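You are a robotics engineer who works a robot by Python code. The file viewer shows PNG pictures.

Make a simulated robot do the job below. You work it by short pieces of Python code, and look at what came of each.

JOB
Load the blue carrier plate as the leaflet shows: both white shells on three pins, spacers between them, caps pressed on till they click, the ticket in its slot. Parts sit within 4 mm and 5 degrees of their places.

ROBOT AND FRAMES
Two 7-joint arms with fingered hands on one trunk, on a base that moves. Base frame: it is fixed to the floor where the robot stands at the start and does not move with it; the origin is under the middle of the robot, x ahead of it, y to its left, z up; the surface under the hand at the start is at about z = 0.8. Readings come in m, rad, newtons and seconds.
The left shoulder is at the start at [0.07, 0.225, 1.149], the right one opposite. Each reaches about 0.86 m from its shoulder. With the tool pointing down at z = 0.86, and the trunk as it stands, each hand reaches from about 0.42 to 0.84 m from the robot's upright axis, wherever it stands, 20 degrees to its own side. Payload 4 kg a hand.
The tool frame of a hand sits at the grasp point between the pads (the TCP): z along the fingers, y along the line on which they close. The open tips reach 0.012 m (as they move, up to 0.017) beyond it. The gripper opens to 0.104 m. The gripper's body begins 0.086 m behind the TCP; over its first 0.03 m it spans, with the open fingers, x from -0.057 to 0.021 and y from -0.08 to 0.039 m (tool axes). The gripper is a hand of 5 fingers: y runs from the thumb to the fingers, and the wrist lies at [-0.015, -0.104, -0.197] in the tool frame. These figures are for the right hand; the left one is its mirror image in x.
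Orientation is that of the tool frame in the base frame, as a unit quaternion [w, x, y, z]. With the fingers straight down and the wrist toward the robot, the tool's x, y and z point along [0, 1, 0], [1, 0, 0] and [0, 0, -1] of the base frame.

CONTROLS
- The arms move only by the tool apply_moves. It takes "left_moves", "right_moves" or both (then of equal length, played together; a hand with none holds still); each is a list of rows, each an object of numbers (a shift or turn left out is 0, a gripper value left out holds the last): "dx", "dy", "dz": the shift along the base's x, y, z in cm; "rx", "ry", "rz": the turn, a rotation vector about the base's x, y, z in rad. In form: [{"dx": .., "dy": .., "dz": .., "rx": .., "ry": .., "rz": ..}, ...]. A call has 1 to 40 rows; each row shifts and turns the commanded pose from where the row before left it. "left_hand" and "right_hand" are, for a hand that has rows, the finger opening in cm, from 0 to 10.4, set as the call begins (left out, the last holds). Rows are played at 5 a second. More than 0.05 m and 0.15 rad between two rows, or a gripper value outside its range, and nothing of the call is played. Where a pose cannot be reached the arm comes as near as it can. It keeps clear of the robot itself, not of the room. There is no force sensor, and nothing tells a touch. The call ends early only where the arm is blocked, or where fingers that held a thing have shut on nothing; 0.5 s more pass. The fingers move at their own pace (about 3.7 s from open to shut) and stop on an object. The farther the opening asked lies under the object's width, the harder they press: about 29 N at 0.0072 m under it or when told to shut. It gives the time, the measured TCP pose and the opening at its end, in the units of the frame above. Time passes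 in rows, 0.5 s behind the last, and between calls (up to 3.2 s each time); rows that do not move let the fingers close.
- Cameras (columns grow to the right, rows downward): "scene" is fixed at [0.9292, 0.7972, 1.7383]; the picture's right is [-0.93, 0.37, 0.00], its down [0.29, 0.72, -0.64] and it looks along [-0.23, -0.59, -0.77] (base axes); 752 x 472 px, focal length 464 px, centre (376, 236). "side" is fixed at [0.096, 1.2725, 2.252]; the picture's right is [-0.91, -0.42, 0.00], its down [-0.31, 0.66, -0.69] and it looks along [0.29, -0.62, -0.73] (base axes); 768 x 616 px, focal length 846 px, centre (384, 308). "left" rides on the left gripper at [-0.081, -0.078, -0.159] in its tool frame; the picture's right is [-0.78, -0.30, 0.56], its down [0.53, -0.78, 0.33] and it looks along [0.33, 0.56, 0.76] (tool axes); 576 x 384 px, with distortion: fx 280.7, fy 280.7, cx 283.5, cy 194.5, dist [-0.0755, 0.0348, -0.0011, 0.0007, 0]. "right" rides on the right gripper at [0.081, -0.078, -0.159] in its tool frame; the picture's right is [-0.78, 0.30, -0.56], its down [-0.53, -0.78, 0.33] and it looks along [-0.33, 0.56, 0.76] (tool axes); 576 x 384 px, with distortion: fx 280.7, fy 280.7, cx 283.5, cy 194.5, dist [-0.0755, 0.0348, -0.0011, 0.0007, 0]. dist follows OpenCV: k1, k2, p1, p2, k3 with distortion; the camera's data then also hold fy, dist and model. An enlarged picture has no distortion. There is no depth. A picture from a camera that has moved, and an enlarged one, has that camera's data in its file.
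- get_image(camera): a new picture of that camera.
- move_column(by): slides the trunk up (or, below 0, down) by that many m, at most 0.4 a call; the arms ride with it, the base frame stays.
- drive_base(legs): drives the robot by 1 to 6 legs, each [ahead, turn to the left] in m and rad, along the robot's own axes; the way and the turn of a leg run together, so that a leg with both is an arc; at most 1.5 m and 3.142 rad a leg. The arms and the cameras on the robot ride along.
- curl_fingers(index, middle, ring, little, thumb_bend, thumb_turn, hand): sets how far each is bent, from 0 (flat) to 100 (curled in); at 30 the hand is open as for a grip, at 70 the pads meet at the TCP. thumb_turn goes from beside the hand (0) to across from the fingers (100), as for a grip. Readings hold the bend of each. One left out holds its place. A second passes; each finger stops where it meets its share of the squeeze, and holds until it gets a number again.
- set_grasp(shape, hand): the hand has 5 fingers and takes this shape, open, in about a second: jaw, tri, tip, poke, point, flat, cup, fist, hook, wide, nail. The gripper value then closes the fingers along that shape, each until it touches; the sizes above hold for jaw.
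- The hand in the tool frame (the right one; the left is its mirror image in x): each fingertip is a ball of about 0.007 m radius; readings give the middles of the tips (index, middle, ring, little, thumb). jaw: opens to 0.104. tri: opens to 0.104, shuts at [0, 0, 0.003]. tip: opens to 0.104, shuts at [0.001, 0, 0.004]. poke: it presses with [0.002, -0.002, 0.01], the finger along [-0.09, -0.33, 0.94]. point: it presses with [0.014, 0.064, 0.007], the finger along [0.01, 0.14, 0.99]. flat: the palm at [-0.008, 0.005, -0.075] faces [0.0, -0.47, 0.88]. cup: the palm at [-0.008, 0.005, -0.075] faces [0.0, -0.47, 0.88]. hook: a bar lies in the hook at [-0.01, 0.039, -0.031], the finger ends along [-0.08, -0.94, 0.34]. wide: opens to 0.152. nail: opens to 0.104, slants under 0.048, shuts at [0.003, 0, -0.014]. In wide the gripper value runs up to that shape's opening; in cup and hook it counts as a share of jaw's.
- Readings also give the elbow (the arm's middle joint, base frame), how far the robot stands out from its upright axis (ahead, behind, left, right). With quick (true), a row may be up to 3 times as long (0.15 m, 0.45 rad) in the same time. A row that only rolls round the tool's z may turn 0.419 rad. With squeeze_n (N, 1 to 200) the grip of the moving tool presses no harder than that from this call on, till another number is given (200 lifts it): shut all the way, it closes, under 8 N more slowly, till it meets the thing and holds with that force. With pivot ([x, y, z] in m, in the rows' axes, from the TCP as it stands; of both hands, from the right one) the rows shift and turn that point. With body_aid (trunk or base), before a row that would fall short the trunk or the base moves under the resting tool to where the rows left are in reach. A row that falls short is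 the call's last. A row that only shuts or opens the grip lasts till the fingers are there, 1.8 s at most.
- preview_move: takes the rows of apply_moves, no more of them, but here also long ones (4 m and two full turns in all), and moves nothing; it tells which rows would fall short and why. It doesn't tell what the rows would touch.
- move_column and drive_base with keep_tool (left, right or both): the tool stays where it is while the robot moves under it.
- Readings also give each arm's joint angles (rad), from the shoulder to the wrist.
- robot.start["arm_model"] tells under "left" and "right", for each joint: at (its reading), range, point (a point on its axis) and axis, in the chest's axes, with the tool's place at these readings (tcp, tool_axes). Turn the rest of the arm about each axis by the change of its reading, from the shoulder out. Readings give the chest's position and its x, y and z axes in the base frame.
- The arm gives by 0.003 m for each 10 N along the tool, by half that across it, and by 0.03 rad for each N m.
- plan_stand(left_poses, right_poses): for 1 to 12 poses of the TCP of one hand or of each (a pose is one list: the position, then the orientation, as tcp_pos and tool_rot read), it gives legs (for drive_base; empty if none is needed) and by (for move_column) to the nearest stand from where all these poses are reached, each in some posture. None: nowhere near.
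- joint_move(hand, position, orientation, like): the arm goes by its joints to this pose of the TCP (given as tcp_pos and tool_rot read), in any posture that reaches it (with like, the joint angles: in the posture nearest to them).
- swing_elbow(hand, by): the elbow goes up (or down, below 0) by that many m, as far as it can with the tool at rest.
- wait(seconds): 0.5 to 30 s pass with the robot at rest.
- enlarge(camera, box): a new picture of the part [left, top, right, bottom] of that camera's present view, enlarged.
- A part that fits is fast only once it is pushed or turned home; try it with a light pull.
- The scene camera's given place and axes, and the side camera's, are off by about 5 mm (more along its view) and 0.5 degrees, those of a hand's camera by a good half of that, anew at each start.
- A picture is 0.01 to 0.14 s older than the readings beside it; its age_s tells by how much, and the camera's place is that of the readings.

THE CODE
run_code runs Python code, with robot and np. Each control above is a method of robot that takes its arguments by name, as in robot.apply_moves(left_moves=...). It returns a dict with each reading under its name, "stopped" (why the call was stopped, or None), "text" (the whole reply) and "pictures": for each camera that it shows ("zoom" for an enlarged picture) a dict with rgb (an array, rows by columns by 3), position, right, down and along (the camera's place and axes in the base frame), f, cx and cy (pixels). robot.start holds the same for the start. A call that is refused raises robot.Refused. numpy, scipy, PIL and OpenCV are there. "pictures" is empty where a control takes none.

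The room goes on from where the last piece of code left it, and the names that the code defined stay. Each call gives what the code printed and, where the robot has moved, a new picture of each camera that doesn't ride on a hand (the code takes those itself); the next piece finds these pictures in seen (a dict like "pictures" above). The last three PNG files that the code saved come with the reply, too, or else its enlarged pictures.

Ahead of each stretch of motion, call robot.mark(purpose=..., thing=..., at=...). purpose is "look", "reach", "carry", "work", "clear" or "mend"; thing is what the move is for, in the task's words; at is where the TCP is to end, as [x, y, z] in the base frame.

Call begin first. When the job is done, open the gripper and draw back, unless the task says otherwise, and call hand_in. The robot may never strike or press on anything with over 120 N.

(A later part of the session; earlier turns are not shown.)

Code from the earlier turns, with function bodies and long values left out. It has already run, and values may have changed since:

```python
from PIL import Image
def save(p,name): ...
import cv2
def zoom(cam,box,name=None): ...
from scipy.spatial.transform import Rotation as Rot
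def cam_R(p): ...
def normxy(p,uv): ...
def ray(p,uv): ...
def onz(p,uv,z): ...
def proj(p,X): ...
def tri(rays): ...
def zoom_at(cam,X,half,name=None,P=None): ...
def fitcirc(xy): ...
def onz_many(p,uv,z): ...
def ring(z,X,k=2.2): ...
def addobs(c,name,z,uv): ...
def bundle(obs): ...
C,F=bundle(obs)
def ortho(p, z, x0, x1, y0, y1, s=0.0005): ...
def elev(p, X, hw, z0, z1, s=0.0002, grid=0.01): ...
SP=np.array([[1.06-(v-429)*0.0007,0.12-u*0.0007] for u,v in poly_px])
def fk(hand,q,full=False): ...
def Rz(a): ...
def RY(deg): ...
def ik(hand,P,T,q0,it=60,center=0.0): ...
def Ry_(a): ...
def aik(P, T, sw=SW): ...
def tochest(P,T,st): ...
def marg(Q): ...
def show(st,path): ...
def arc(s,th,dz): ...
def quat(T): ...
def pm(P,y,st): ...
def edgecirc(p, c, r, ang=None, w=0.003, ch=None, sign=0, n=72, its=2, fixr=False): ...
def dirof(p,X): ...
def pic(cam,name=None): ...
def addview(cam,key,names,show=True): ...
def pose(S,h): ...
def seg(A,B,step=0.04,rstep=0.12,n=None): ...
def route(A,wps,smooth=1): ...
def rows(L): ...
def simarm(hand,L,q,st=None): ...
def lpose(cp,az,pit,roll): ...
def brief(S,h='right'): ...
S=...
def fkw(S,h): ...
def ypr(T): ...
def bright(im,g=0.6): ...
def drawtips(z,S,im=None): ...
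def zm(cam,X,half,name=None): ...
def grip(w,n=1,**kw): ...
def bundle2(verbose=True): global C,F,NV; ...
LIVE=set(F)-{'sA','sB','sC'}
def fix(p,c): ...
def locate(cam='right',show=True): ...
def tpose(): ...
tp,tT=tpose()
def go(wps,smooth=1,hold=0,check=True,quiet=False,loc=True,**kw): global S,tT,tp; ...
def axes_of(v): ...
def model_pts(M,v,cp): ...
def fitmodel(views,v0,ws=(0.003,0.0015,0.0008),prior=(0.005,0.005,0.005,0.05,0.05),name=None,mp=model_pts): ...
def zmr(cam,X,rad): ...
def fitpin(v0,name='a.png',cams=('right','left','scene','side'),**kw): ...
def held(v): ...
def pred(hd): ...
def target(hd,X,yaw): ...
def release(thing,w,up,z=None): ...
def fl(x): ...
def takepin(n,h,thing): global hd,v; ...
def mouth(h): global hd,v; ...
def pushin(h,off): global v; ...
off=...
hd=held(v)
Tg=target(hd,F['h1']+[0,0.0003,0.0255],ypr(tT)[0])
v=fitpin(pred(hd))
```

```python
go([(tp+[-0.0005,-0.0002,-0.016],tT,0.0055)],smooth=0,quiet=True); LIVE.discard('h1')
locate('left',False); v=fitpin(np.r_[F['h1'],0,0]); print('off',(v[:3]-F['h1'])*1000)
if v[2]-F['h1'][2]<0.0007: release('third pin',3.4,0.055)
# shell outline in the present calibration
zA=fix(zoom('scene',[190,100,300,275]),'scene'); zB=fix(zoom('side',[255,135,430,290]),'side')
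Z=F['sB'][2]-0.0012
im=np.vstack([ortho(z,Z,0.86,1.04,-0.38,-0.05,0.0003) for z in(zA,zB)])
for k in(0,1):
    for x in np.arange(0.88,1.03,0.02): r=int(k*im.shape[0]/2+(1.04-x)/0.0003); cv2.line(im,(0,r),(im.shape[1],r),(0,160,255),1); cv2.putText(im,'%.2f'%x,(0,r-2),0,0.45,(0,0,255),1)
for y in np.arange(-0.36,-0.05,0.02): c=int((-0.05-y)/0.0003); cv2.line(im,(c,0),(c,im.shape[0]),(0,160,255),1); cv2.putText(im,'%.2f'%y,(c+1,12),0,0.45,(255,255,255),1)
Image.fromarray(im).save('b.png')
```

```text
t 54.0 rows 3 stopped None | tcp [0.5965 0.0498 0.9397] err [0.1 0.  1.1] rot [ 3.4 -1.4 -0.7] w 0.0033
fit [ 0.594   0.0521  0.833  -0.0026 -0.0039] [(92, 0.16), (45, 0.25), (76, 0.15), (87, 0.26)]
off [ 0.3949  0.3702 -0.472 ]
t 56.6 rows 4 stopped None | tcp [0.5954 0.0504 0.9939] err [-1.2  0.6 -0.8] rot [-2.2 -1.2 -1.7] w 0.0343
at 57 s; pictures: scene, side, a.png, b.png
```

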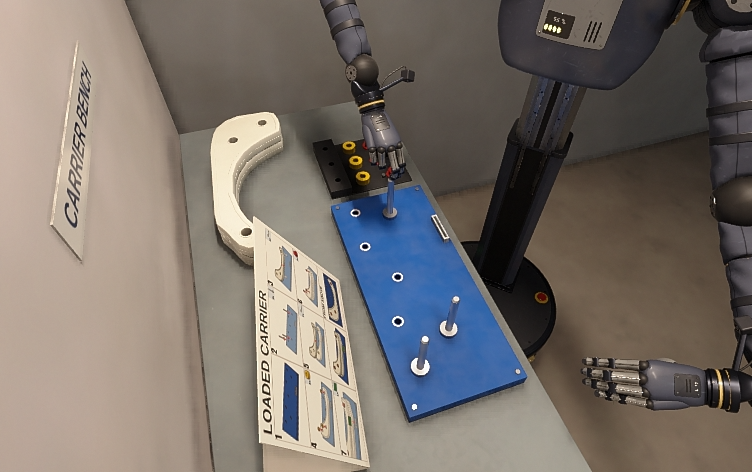

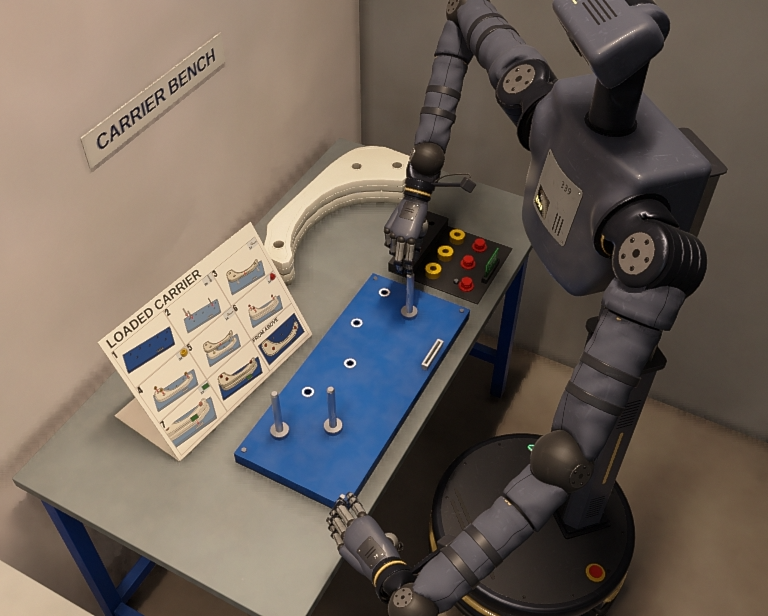

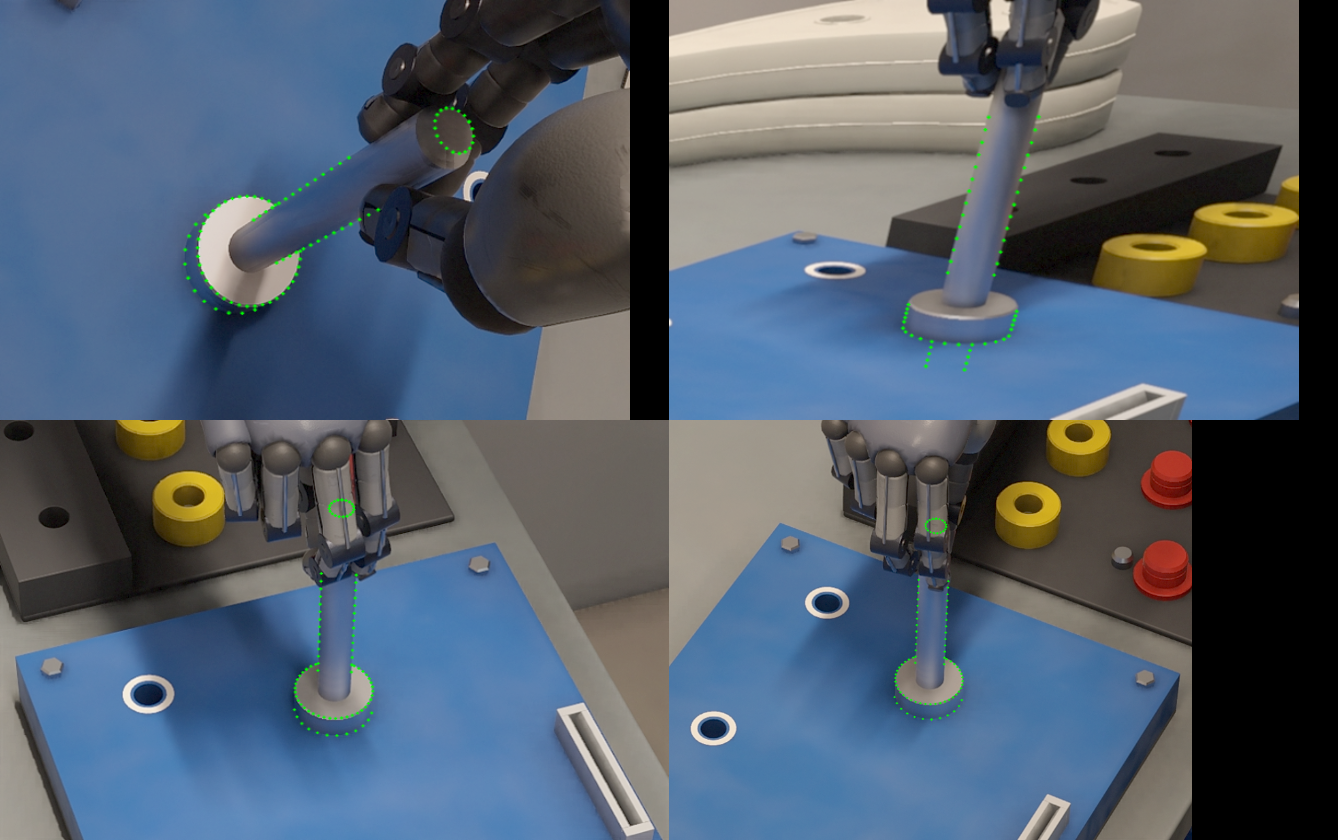

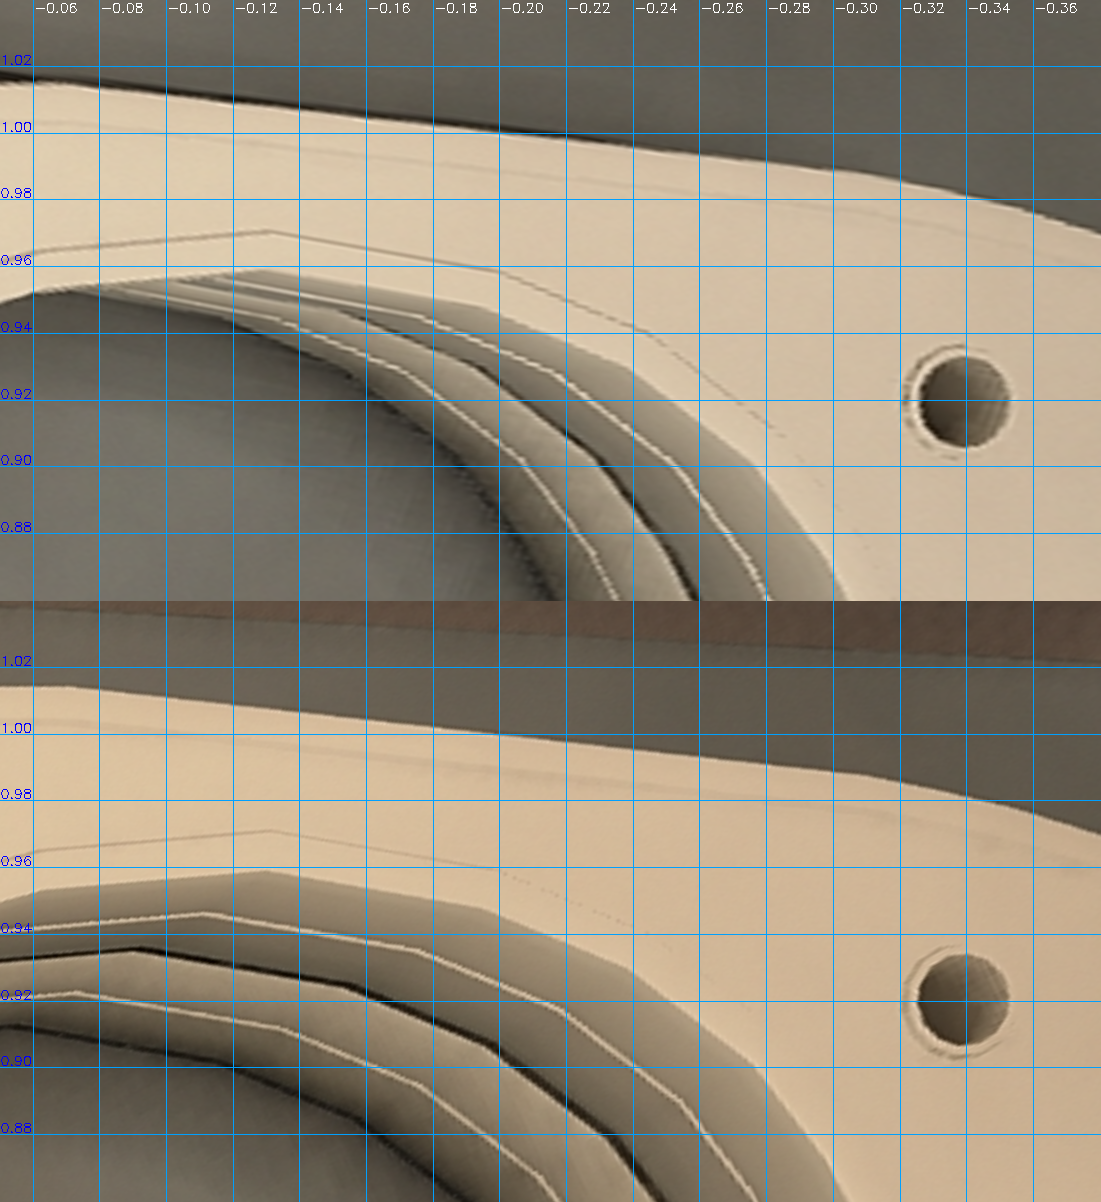

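```python
locate(show=False); tp,tT=tpose()
SP1=SP+[0.0018,-0.0018]
SH0=np.array([F[n] for n in('sA','sB','sC')]); HT=np.array([F[n] for n in('h6','h5','h1')])
def rigid2(A,B):
    a=A[:,:2]-A[:,:2].mean(0); b=B[:,:2]-B[:,:2].mean(0); th=np.arctan2((a[:,0]*b[:,1]-a[:,1]*b[:,0]).sum(),(a*b).sum())
    t=B[:,:2].mean(0)-Rz(th)[:2,:2]@A[:,:2].mean(0); return th,t,(Rz(th)[:2,:2]@A[:,:2].T).T+t-B[:,:2]
th,t,e=rigid2(SH0,HT); print(np.degrees(th)%360,e*1000)
GP=np.array([0.9637,-0.2365]); GY=-6.4; PP_=Rz(th)[:2,:2]@GP+t; PY=GY+np.degrees(th)%360; print(PP_,PY)
from scipy.interpolate import PchipInterpolator
def shellpath(keys,n=34):
    K=np.array(keys); u=np.linspace(0,1,n+1)
    w=np.minimum(1,np.minimum(np.arange(1,n+1),np.arange(n,0,-1))/4.0); u=np.r_[0,np.cumsum(w)]/w.sum()
    d=np.r_[0,np.cumsum(np.hypot(np.linalg.norm(np.diff(K[:,:3],axis=0),axis=1)/0.33,np.radians(np.diff(K[:,3]))))]
    return PchipInterpolator(d/d[-1],K)(u)
def leaf(z):
    f=(z-0.81)/0.26; return np.array([0.7785,0.184])*(1-f)+np.array([0.9245,0.154])*f,np.array([0.858,0.591])*(1-f)+np.array([1.005,0.563])*f
def clear(Pth,draw=None):
    out=[]; im=np.full((700,700,3),255,np.uint8); px=lambda P:np.c_[(0.75-np.atleast_2d(P)[:,1])*500,(1.2-np.atleast_2d(P)[:,0])*500].astype(np.int32)
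    for i,(x,y,z,yw) in enumerate(Pth):
        W=(Rz(np.radians(yw-GY))[:2,:2]@(SP1-GP).T).T+[x,y]; a,b=leaf(z-0.03); Lf=a+np.linspace(0,1,30)[:,None]*(b-a); Lf=np.vstack([Lf,[0.93,0.153],[0.97,0.146]])
        dl=min(-cv2.pointPolygonTest((W*1000).astype(np.float32),(float(p[0]*1000),float(p[1]*1000)),True) for p in Lf)/1000
        out.append((dl,(1.069+0.05*(W[:,1]+0.524)-W[:,0]).min(),np.linalg.norm(W-[0.206,0.078],axis=1).min(),np.linalg.norm(W-[0.47,0.61],axis=1).min()))
        if i%3==0 or i==len(Pth)-1: cv2.polylines(im,[px(W)],True,(int(i*7),0,int(255-i*7)),1)
    cv2.polylines(im,[px(Lf[:30])],False,(0,150,0),2)
    for h in HT: cv2.circle(im,tuple(int(a) for a in px(h[:2])[0]),4,(0,0,0),-1)
    if draw: Image.fromarray(im).save(draw)
    return np.min(out,0)
keys=[[*GP,1.01,GY],[0.83,-0.17,1.015,25],[0.72,-0.08,1.015,70],[0.645,0.03,1.015,118],[0.59,0.17,1.015,156],[*PP_,1.01,PY]]
Pth=shellpath(keys); print('leaflet, wall, column, left hand',clear(Pth,'a.png'))
L=[tpose(),(np.array([0.75,-0.08,1.0]),RY(55)),(np.r_[GP,0.93],RY(GY)),(np.r_[GP,0.857],RY(GY))]+[(p[:3],RY(p[3])) for p in Pth]+[(np.r_[PP_,0.855],RY(PY))]
print(robot.preview_move(right_moves=rows(L))['text'])
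print(np.abs(np.diff(Pth,axis=0)).max(0))
```

```text
183.48726995590425 [[-0.0322 -0.0612]
 [ 0.019  -0.0099]
 [ 0.0132  0.0711]]
[0.5675 0.3043] 177.08726995590425
leaflet, wall, column, left hand [0.0125 0.0789 0.2362 0.1629]
every row is in reach
right fingertips at the last pose, as now bent (base frame): [[0.545, 0.296, 0.85], [0.546, 0.313, 0.85], [0.578, 0.329, 0.91], [0.579, 0.34, 0.916], [0.594, 0.303, 0.851]]
[0.0251 0.0312 0.0014 6.5877]
at 57 s; pictures: scene, side, a.png
```

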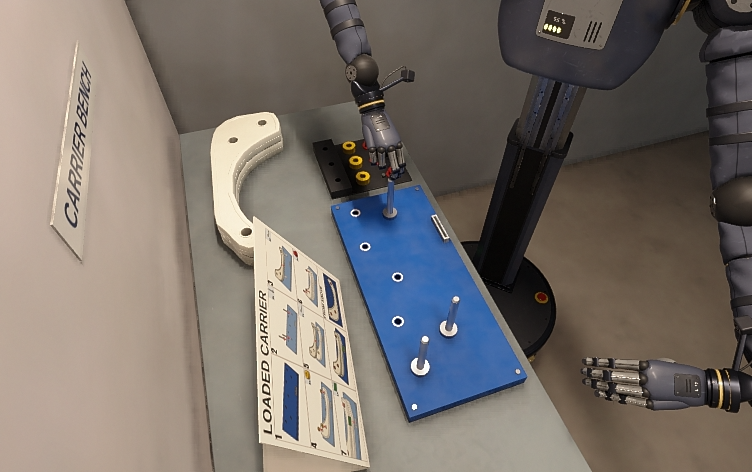

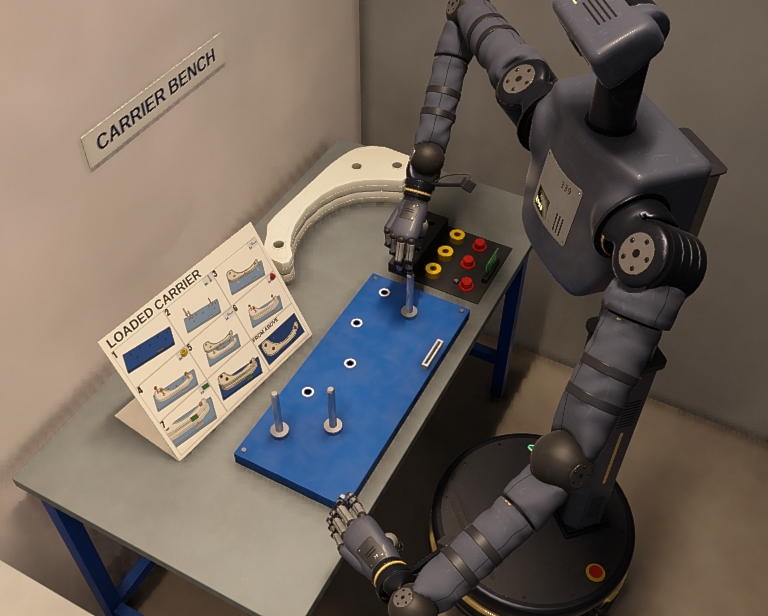

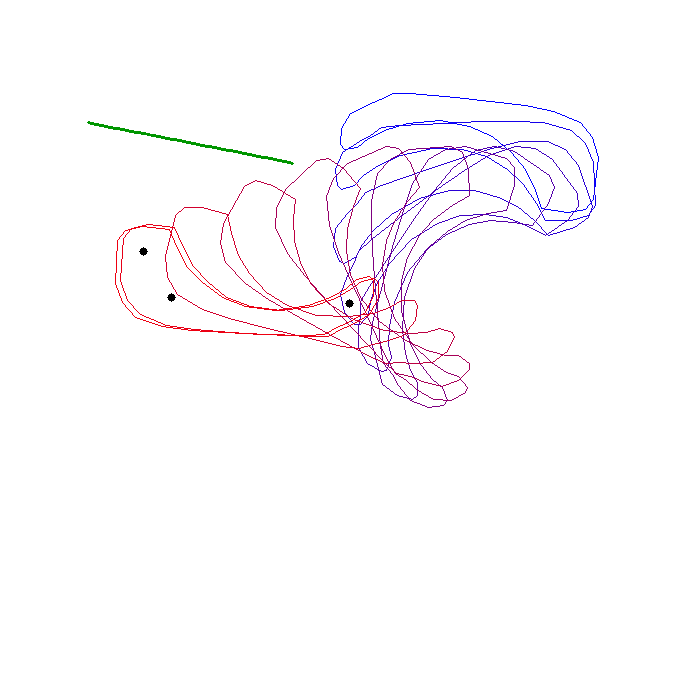

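```python
for keys in [[[*GP,1.01,GY],[0.83,-0.18,1.012,25],[0.70,-0.10,1.012,70],[0.605,0.0,1.012,118],[0.562,0.15,1.012,156],[*PP_,1.01,PY]],
             [[*GP,1.01,GY],[0.83,-0.20,1.012,28],[0.71,-0.14,1.012,78],[0.62,-0.04,1.012,128],[0.572,0.12,1.012,162],[*PP_,1.01,PY]]]:
    Pth=shellpath(keys); print('leaflet, wall, column, left hand',clear(Pth,'a.png'))
    L=[tpose(),(np.array([0.75,-0.08,1.0]),RY(55)),(np.r_[GP,0.93],RY(GY)),(np.r_[GP,0.857],RY(GY))]+[(p[:3],RY(p[3])) for p in Pth]+[(np.r_[PP_,0.855],RY(PY))]
    print(robot.preview_move(right_moves=rows(L))['text'].split('\n')[0])
    print(simarm('right',L,S['right_joint angles'])[::3].round(2))
```

```text
leaflet, wall, column, left hand [0.0554 0.0789 0.2284 0.1629]
every row is in reach
[[ 0.88  1.84 -1.82  1.99  0.56 -0.03  0.77  0.    0.58 -0.32  1.44]
 [ 1.79  1.71 -2.41  1.33  1.06 -0.45  0.96  0.    0.61 -0.31  1.38]
 [ 1.77  1.84 -2.33  1.5   1.01 -0.45  0.82  0.    0.57 -0.33  1.37]
 [ 1.61  1.99 -2.22  1.74  1.09 -0.36  0.49  0.    0.53 -0.35  1.39]
 [ 1.32  2.   -2.1   1.88  1.43 -0.17 -0.02  0.    0.53 -0.35  1.42]
 [ 1.47  2.09 -2.2   1.98  1.84 -0.31 -0.74  0.    0.5  -0.36  1.41]
 [ 1.55  2.1  -2.26  2.07  1.89 -0.47 -1.05  0.    0.49 -0.36  1.39]
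 [ 1.57  2.02 -2.3   2.14  1.88 -0.58 -1.24  0.    0.52 -0.36  1.39]
 [ 1.58  1.84 -2.33  2.2   1.84 -0.64 -1.31  0.    0.57 -0.33  1.39]
 [ 1.6   1.52 -2.36  2.21  1.82 -0.63 -1.31  0.    0.65 -0.27  1.39]
 [ 1.57  1.13 -2.29  2.13  1.92 -0.64 -1.34  0.    0.72 -0.16  1.39]
 [ 1.51  0.79 -2.14  1.89  2.1  -0.79 -1.49  0.    0.74 -0.04  1.38]
 [ 1.46  0.54 -2.03  1.59  2.21 -0.96 -1.64  0.    0.73  0.04  1.36]]
leaflet, wall, column, left hand [0.0558 0.0789 0.284  0.1629]
every row is in reach
[[ 0.88  1.84 -1.82  1.99  0.56 -0.03  0.77  0.    0.58 -0.32  1.44]
 [ 1.79  1.71 -2.41  1.33  1.06 -0.45  0.96  0.    0.61 -0.31  1.38]
 [ 1.76  1.85 -2.32  1.48  1.05 -0.44  0.76  0.    0.57 -0.33  1.38]
 [ 1.56  1.99 -2.19  1.69  1.31 -0.3   0.25  0.    0.53 -0.35  1.39]
 [ 1.61  2.11 -2.22  1.79  1.8  -0.37 -0.57  0.    0.49 -0.36  1.39]
 [ 1.73  2.21 -2.25  1.85  1.93 -0.61 -1.03  0.    0.46 -0.37  1.36]
 [ 1.76  2.21 -2.27  1.91  1.97 -0.79 -1.31  0.    0.46 -0.37  1.36]
 [ 1.76  2.14 -2.32  1.99  1.95 -0.9  -1.49  0.    0.48 -0.36  1.36]
 [ 1.78  1.98 -2.4   2.08  1.9  -0.94 -1.58  0.    0.53 -0.35  1.36]
 [ 1.83  1.65 -2.54  2.15  1.91 -0.84 -1.59  0.    0.62 -0.29  1.38]
 [ 1.73  1.14 -2.49  2.11  2.06 -0.68 -1.6   0.    0.72 -0.16  1.41]
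 [ 1.62  0.77 -2.3   1.89  2.22 -0.76 -1.65  0.    0.74 -0.04  1.4 ]
 [ 1.54  0.5  -2.16  1.59  2.33 -0.9  -1.72  0.    0.73  0.05  1.38]]
at 57 s; pictures: scene, side, a.png
```

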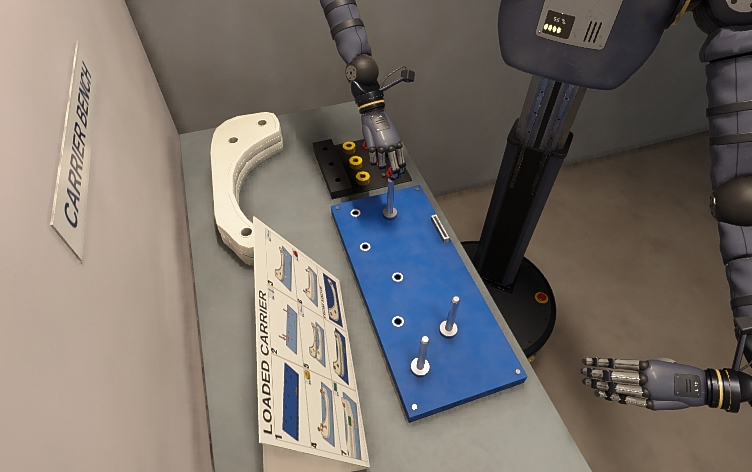

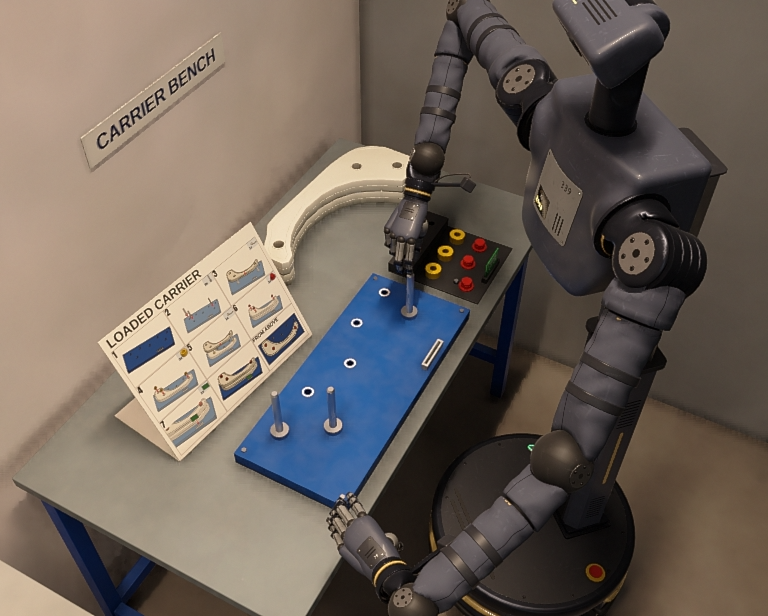

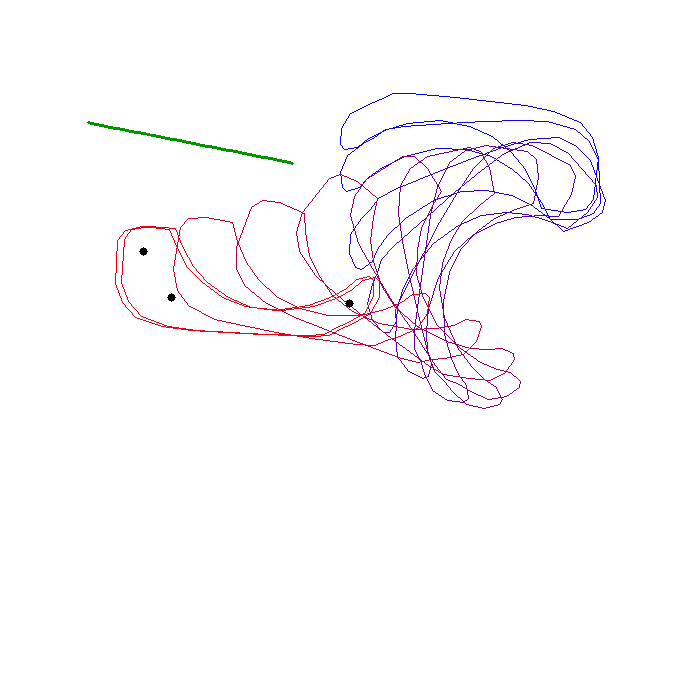

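```python
robot.mark(purpose='reach',thing='first white shell',at=fl([*GP,0.857]))
S=robot.set_grasp(shape='jaw',hand='right'); locate(show=False)
LIVE|={'sA','sB','sC'}
go([((0.76,-0.09,1.0),RY(52),0.045,0.14),(np.r_[GP-[0.004,0],0.93],RY(GY),0.045,0.14),(np.r_[GP,0.90],RY(GY),0.016)],smooth=1,right_hand=8.6,squeeze_n=200)
Image.fromarray(drawtips(pic('right'),S)).save('a.png')
L=[tpose(),(np.r_[GP,0.857],RY(GY))]+[(p[:3],RY(p[3])) for p in Pth]+[(np.r_[PP_,0.855],RY(PY))]
print(robot.preview_move(right_moves=rows(L))['text'].split('\n')[0])
```

```text
locate right [] shift [0. 0. 0.] [0. 0. 0.] max res None
t 61.2 rows 15 stopped None | tcp [ 0.965  -0.2373  0.8986] err [ 1.3 -0.8 -1.4] rot [ 3.4  1.3 -6.7] w 0.086
  tips [[0.0058, 0.0499, 0.0045], [-0.0109, 0.0502, 0.0042], [-0.027, 0.0511, -0.0003], [-0.0423, 0.0475, -0.0141], [0.0001, -0.0509, 0.0026]] q [ 0.96  1.35 -2.11  1.    0.31 -0.1   2.12] el [0.6731, -0.23, 1.3433] trunk 0.042
every row is in reach
at 61 s; pictures: scene, side, a.png
```

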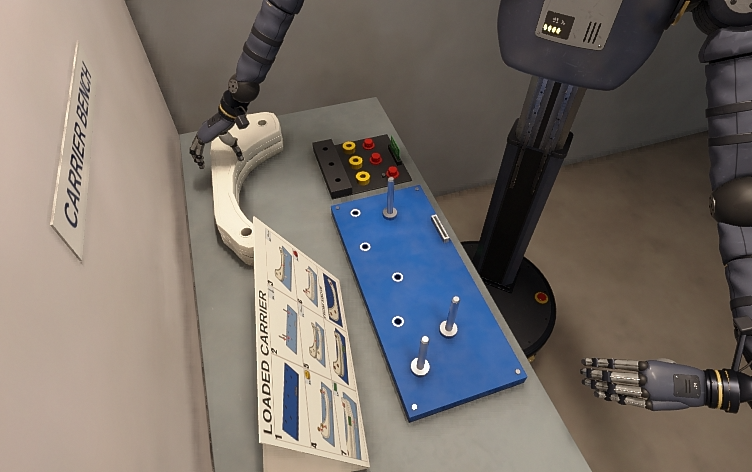

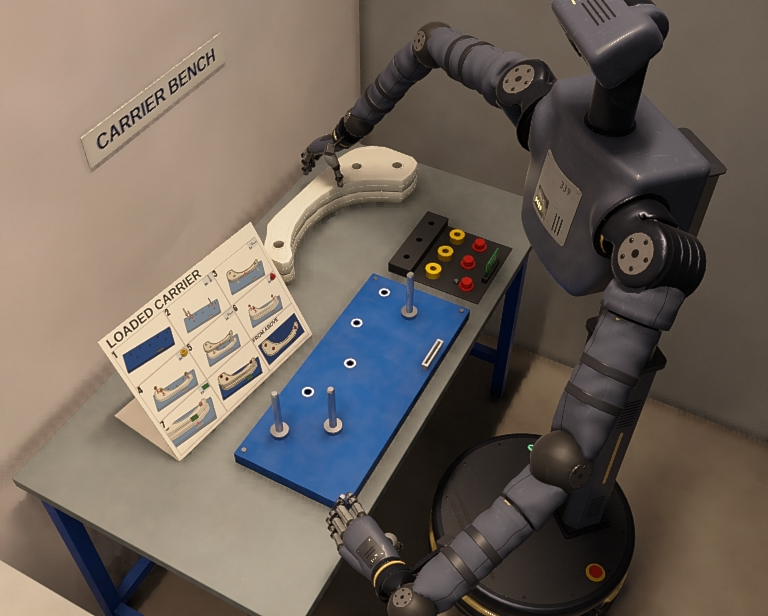

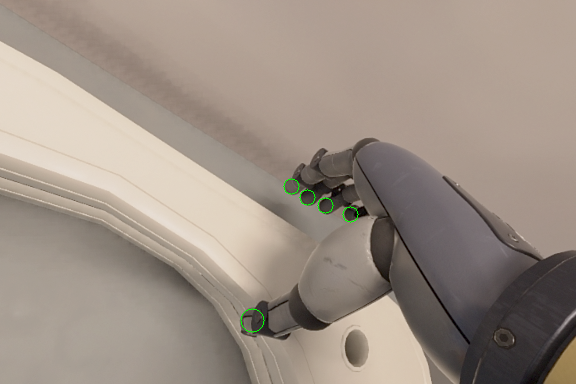

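```python
LIVE-={'sA','sB','sC'}
go([(np.r_[GP,0.8575],RY(GY),0.015)],smooth=0,loc=False)
locate('left',False)
def multi(X,rad,name,cams=('right','left','scene','side'),tips=True):
    out=[]
    for c in cams:
        z=zmr(c,X,rad); im=drawtips(z,S) if tips else bright(z['rgb'],0.8); out.append(cv2.resize(im,(int(im.shape[1]*420/im.shape[0]),420)))
    W=max(o.shape[1] for o in out); out=[np.pad(o,((0,0),(0,W-o.shape[1]),(0,0))) for o in out]
    if len(out)%2: out.append(out[0]*0)
    Image.fromarray(np.vstack([np.hstack(out[i:i+2]) for i in range(0,len(out),2)])).save(name)
multi(tp,0.07,'a.png')
if abs(tp[2]-0.8575)<0.003 and np.linalg.norm(tp[:2]-GP)<0.004:
    grip(0,loc=False); print(S['right_bend']); locate('left',False); multi(tp,0.07,'b.png')
```

```text
t 62.4 rows 3 stopped None | tcp [ 0.9649 -0.2364  0.8571] err [ 1.2  0.1 -0.4] rot [-0.7 -3.   3.3] w 0.086
  tips [[0.0058, 0.0499, 0.0045], [-0.0109, 0.0502, 0.0042], [-0.027, 0.0511, -0.0003], [-0.0423, 0.0475, -0.0141], [0.0001, -0.0509, 0.0026]] q [ 0.62  1.24 -1.75  0.83  0.16 -0.05  2.21] el [0.666, -0.2197, 1.298] trunk 0.042
t 64.5 rows 1 stopped None | tcp [ 0.9649 -0.2358  0.8561] err [ 0.   0.6 -1. ] rot [-0.2 -2.8  4.1] w 0.0603
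  tips [[0.0064, 0.0326, 0.0043], [-0.0103, 0.0328, 0.0041], [-0.0278, 0.0331, 0.0001], [-0.0423, 0.0398, -0.0117], [0.0006, -0.0431, 0.0029]] q [ 0.61  1.24 -1.74  0.83  0.15 -0.06  2.21] el [0.6644, -0.2178, 1.2975] trunk 0.042
[50.0, 50.0, 51.0, 46.0, 45.0, 99.0]
at 65 s; pictures: scene, side, a.png, b.png
```

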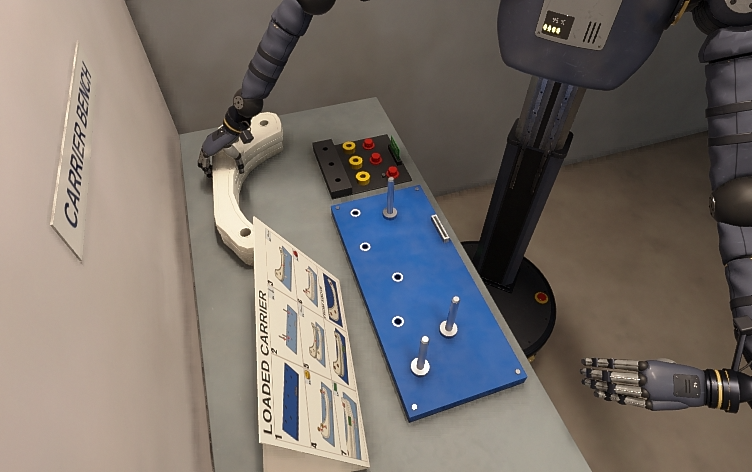

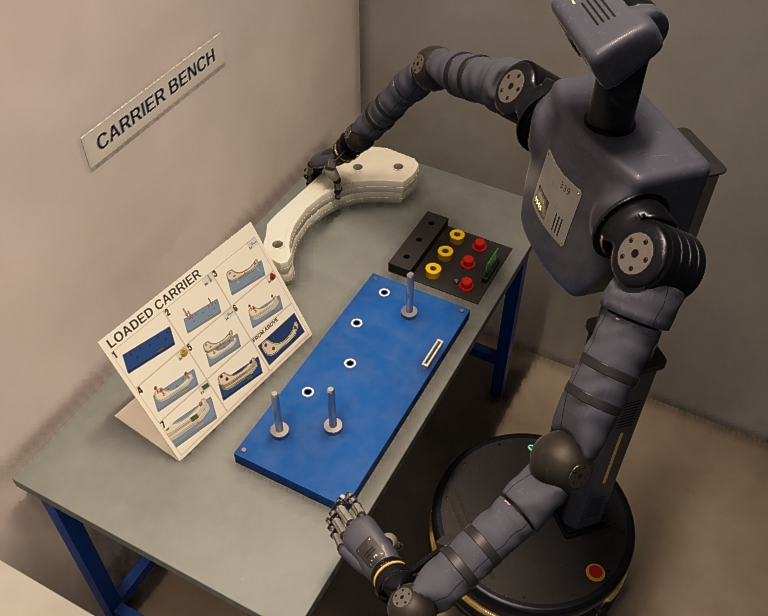

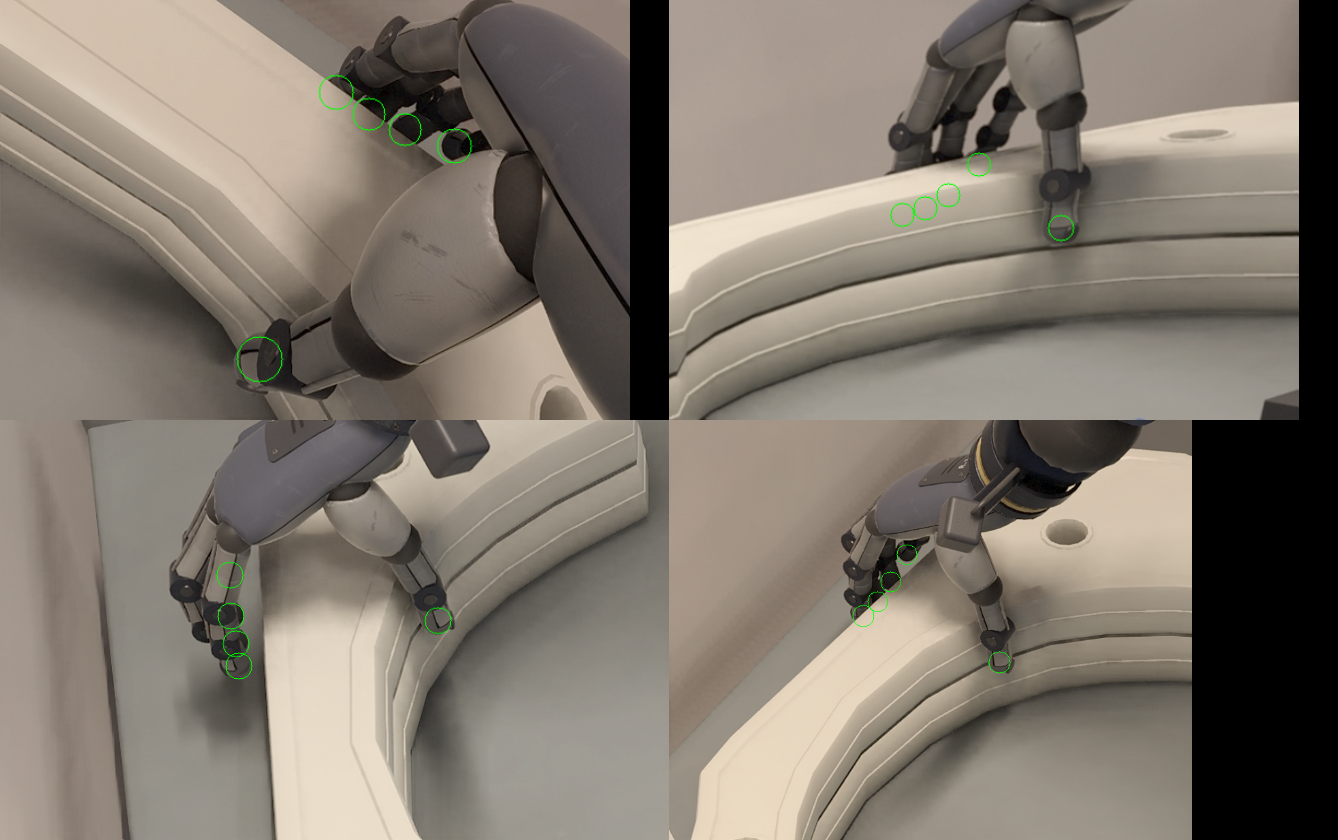

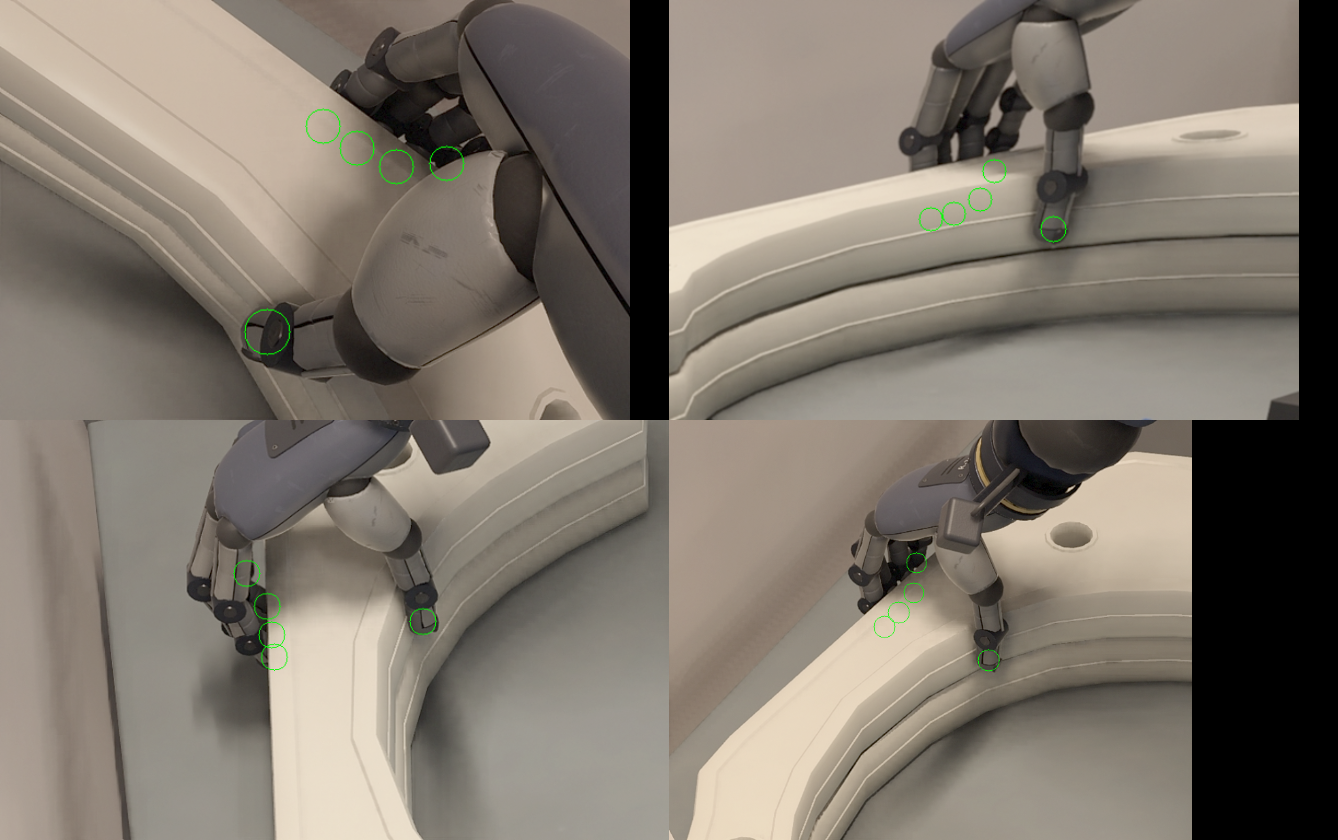

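```python
SO=np.r_[GP,F['sB'][2]]; HL=SH0-SO; HL[:,2]=0; OL=np.c_[SP1-GP,np.full(len(SP1),-0.0012)]
def sworld(sp,P): return sp[0]+np.asarray(P)@sp[1].T
def shellfit(sp,ws=(0.008,0.004,0.002,0.001),name='a.png',use=None,prior=(0.01,0.01,0.01,0.05,0.05,0.05)):
    def mp(M,v,cp):
        R=Rot.from_rotvec(v[3:]).as_matrix()@sp[1]; a=np.linspace(0,2*np.pi,40,endpoint=False)
        P=HL[M]+0.0136*np.c_[np.cos(a),np.sin(a),0*a]; return v[:3]+P@R.T,np.c_[-np.sin(a),np.cos(a),0*a]@R.T
    use=use or [(c,i) for i in range(3) for c in('scene','side')]
    views=[(zmr(c,sworld(sp,HL[i]),0.04),i) for c,i in use]
    x=fitmodel(views,np.r_[sp[0],0,0,0],ws=ws,prior=prior,name=name,mp=mp)
    sp=(x[:3],Rot.from_rotvec(x[3:]).as_matrix()@sp[1]); print('holes',sworld(sp,HL).round(4).tolist(),'up',(sp[1][:2,2]*1000).round(1)); return sp
def sheld(sp): return tT.T@(sp[0]-tp),tT.T@sp[1]
def spred(sh): return tp+tT@sh[0],tT@sh[1]
sp=shellfit((SO+[-0.004,0,0],np.eye(3)),name=None); sh=sheld(sp); sh0=sh
robot.mark(purpose='carry',thing='first white shell',at=fl([*PP_,0.86]))
go([(tp+[0,0,0.006],tT),(tp+[0,0,0.03],tT,0.012)],smooth=0,loc=False)
sp=shellfit(spred(sh)); locate('left',False); multi(tp,0.2,'b.png',tips=False)
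```

```text
fit [ 0.9614 -0.236   0.8815 -0.0004 -0.0012 -0.0185] [(40, 0.1), (40, 0.1), (23, 0.29), (40, 0.11), (40, 0.1), (40, 0.1)]
holes [[0.8191, -0.3838, 0.8814], [0.9153, -0.3357, 0.8815], [0.9555, 0.0178, 0.8814]] up [-1.2  0.5]
t 66.3 rows 3 stopped None | tcp [ 0.9652 -0.2365  0.8882] err [ 0.3 -0.7  2.2] rot [-2.1  7.7 -4.4] w 0.0583
  tips [[0.0061, 0.0314, 0.0038], [-0.0103, 0.0328, 0.0041], [-0.0272, 0.033, 0.0], [-0.0411, 0.0365, -0.0119], [-0.0001, -0.0434, 0.0028]] q [ 0.87  1.33 -2.01  0.97  0.27 -0.09  2.13] el [0.6734, -0.2281, 1.3348] trunk 0.042
fit [ 0.9625 -0.2381  0.9124  0.0091 -0.003   0.0162] [(40, 0.56), (40, 0.08), (26, 0.67), (40, 0.06), (40, 0.11), (40, 0.19)]
holes [[0.822, -0.3875, 0.9119], [0.9176, -0.3383, 0.9119], [0.9535, 0.0156, 0.9141]] up [ 3.5 -6.5]
at 66 s; pictures: scene, side, a.png, b.png
```

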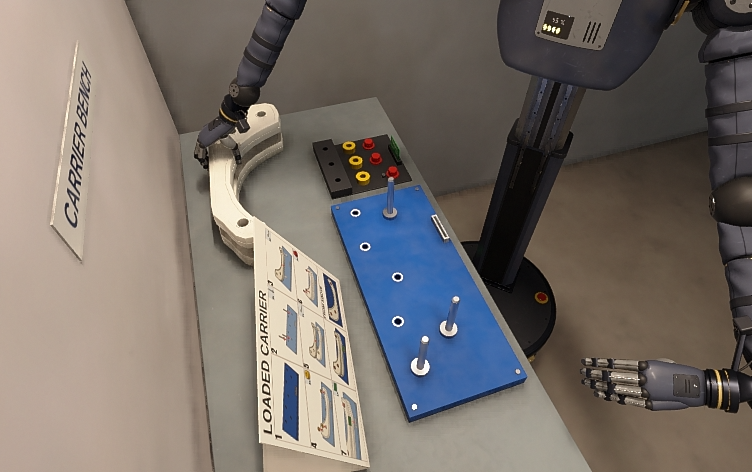

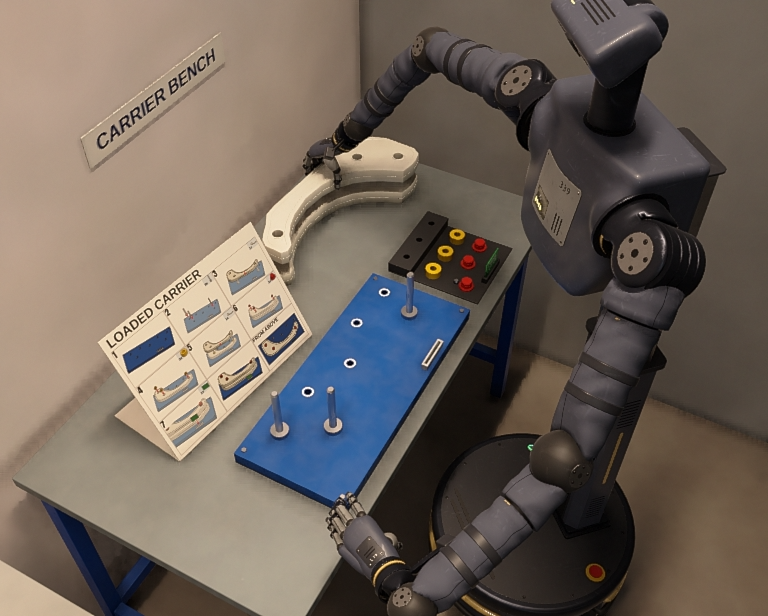

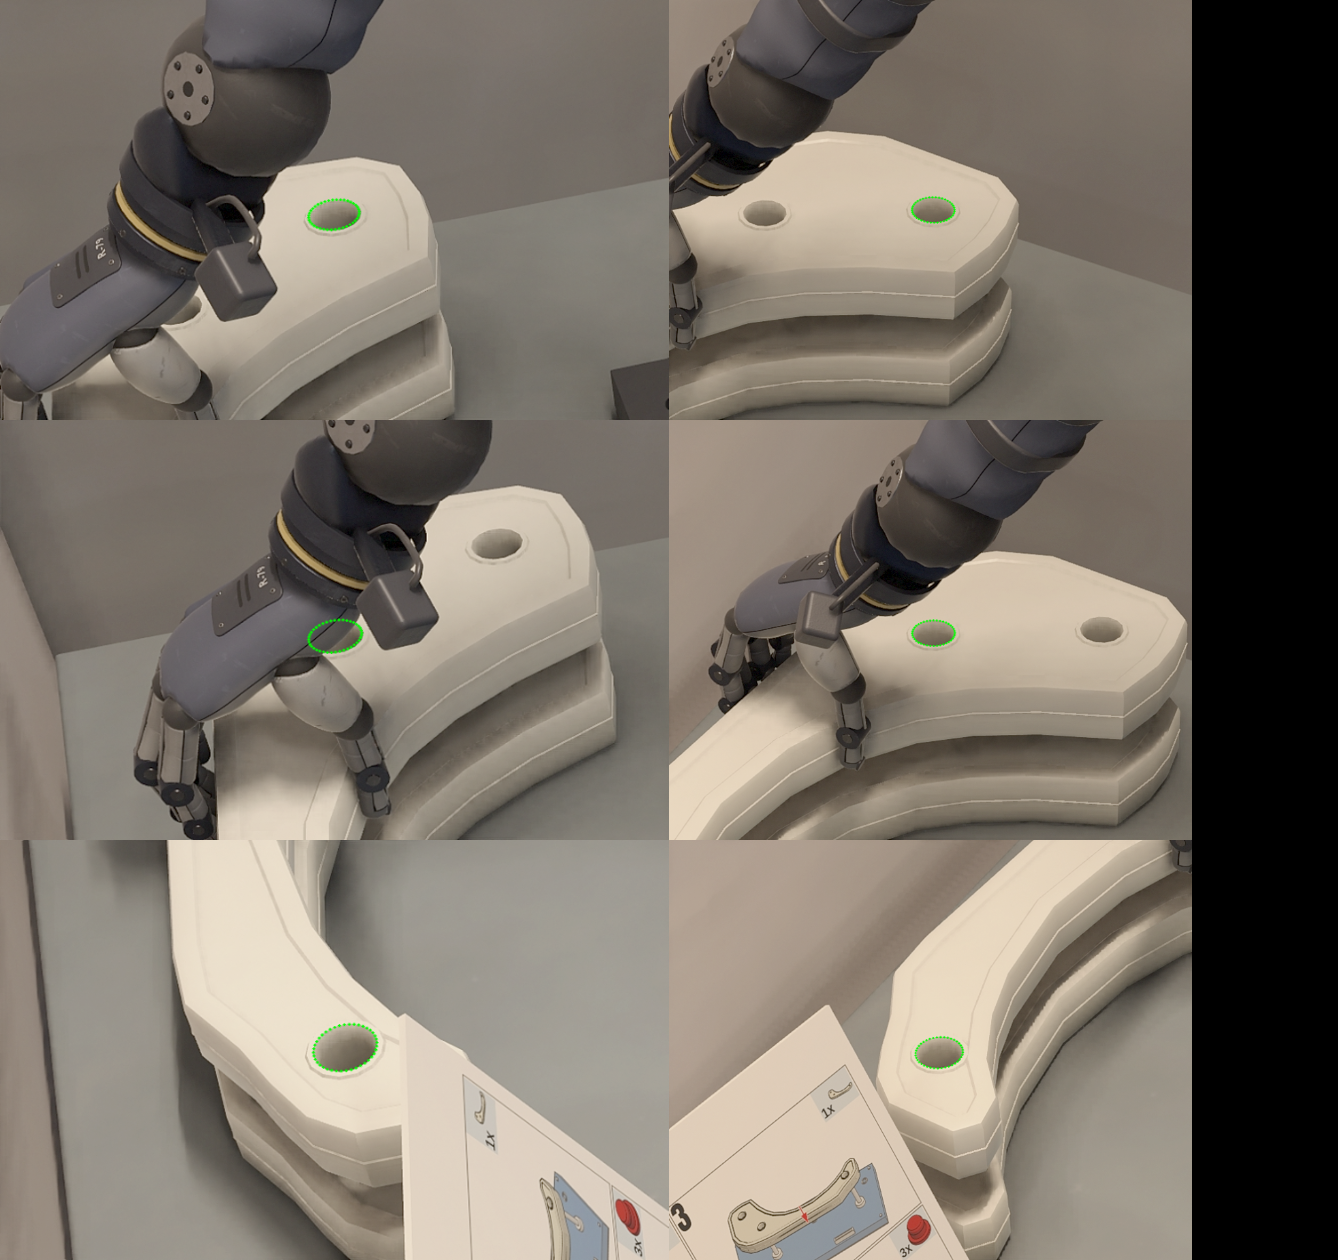

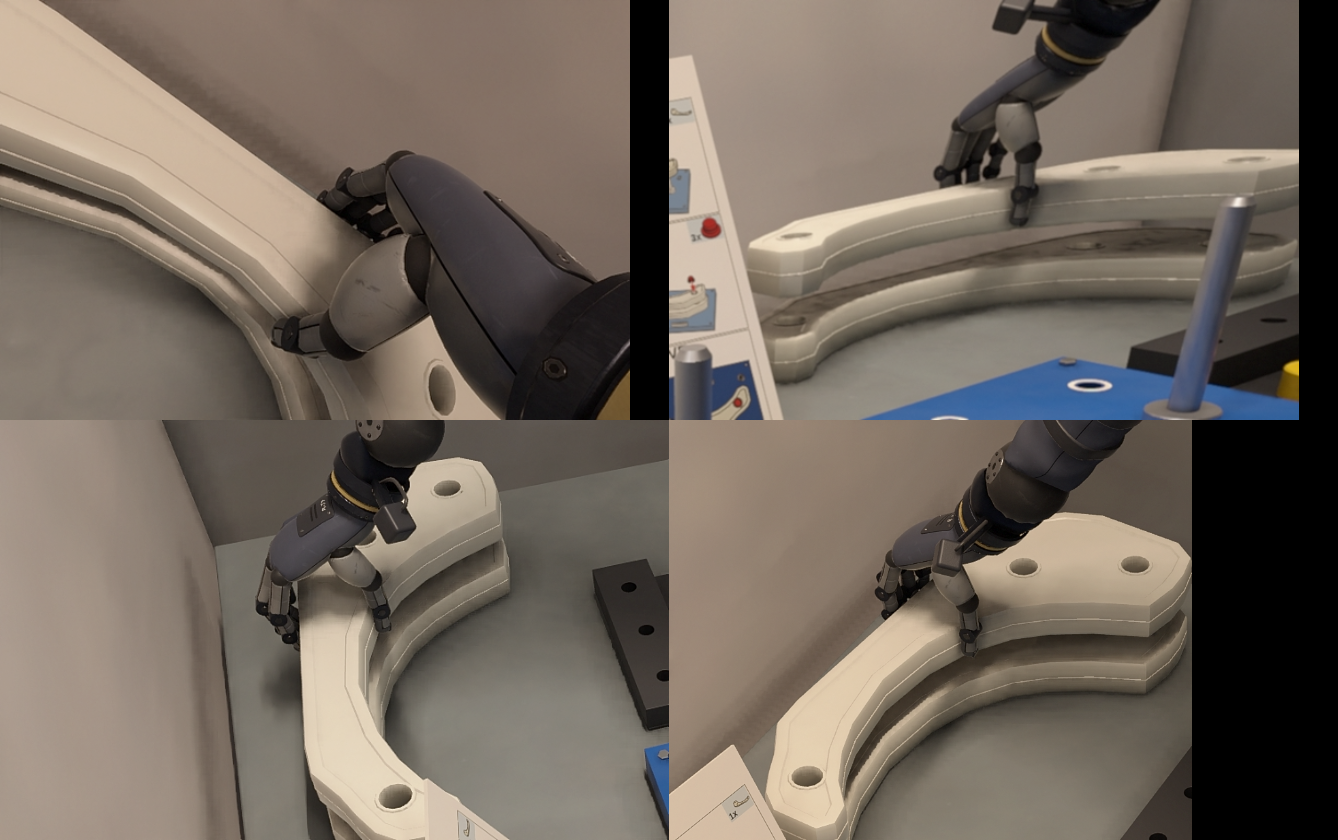

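```python
def starget(sh,ztop):
    th,t,e=rigid2(HL,HT); R=Rz(th); o=np.r_[t,ztop]; T=R@sh[1].T; return o-T@sh[0],T
def carryshell():
    global sh,sp
    sh=sheld(sp); Tg=starget(sh,1.024); y1=ypr(Tg[1])[0]%360; y0=ypr(tT)[0]
    keys=[[*tp,y0],[tp[0]-0.03,tp[1]+0.004,0.97,y0+5],[0.83,-0.20,1.012,28],[0.71,-0.14,1.014,78],[0.62,-0.04,1.014,128],[0.572,0.12,1.012,162],[*Tg[0],y1]]
    Pth=shellpath(keys,38); print(clear(Pth),Tg[0],y1)
    e0=Rot.from_matrix(RY(y0).T@tT).as_rotvec(); e1=Rot.from_matrix(RY(y1).T@Tg[1]).as_rotvec()
    W=[(p[:3],RY(p[3])@Rot.from_rotvec(e0+(e1-e0)*min(1,i/8)).as_matrix(),1,1,1) for i,p in enumerate(Pth)][1:]
    go(W,smooth=0)
    sp=shellfit(spred(sh)); print('hole off',((sworld(sp,HL)-HT)[:,:2]*1000).round(1).tolist()); locate('left',False); multi(tp,0.25,'b.png',tips=False)
carryshell()
```

```text
[0.0538 0.0779 0.2846 0.1605] [0.5649 0.3027 0.9998] 177.64
locate right ['h3'] shift [-0.4  0.2  0. ] [ 0.1  0.1 -0. ] max res 0.0
t 74.9 rows 38 stopped None | tcp [0.5642 0.3027 1.0017] err [-0.7  0.   1.9] rot [ 0.1  6.  -2.2] w 0.058
  tips [[0.0073, 0.0323, 0.004], [-0.0103, 0.0328, 0.0041], [-0.0272, 0.033, 0.0], [-0.044, 0.0344, -0.0117], [0.0011, -0.0432, 0.0027]] q [ 0.7   0.46 -0.94  1.57 -1.68  1.63  1.65] el [0.6526, 0.0013, 1.1796] trunk 0.042
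fit [ 0.5688  0.3027  1.027  -0.0133 -0.0019  0.0023] [(40, 0.16), (40, 0.13), (40, 0.2), (40, 0.16), (7, 0.55), (40, 0.05)]
holes [[0.6989, 0.4612, 1.0244], [0.6069, 0.4057, 1.0255], [0.5949, 0.0502, 1.0302]] up [ 4.1 13.2]
hole off [[1.2, -1.7], [1.3, -1.6], [1.3, -1.5]]
at 75 s; pictures: scene, side, a.png, b.png
```

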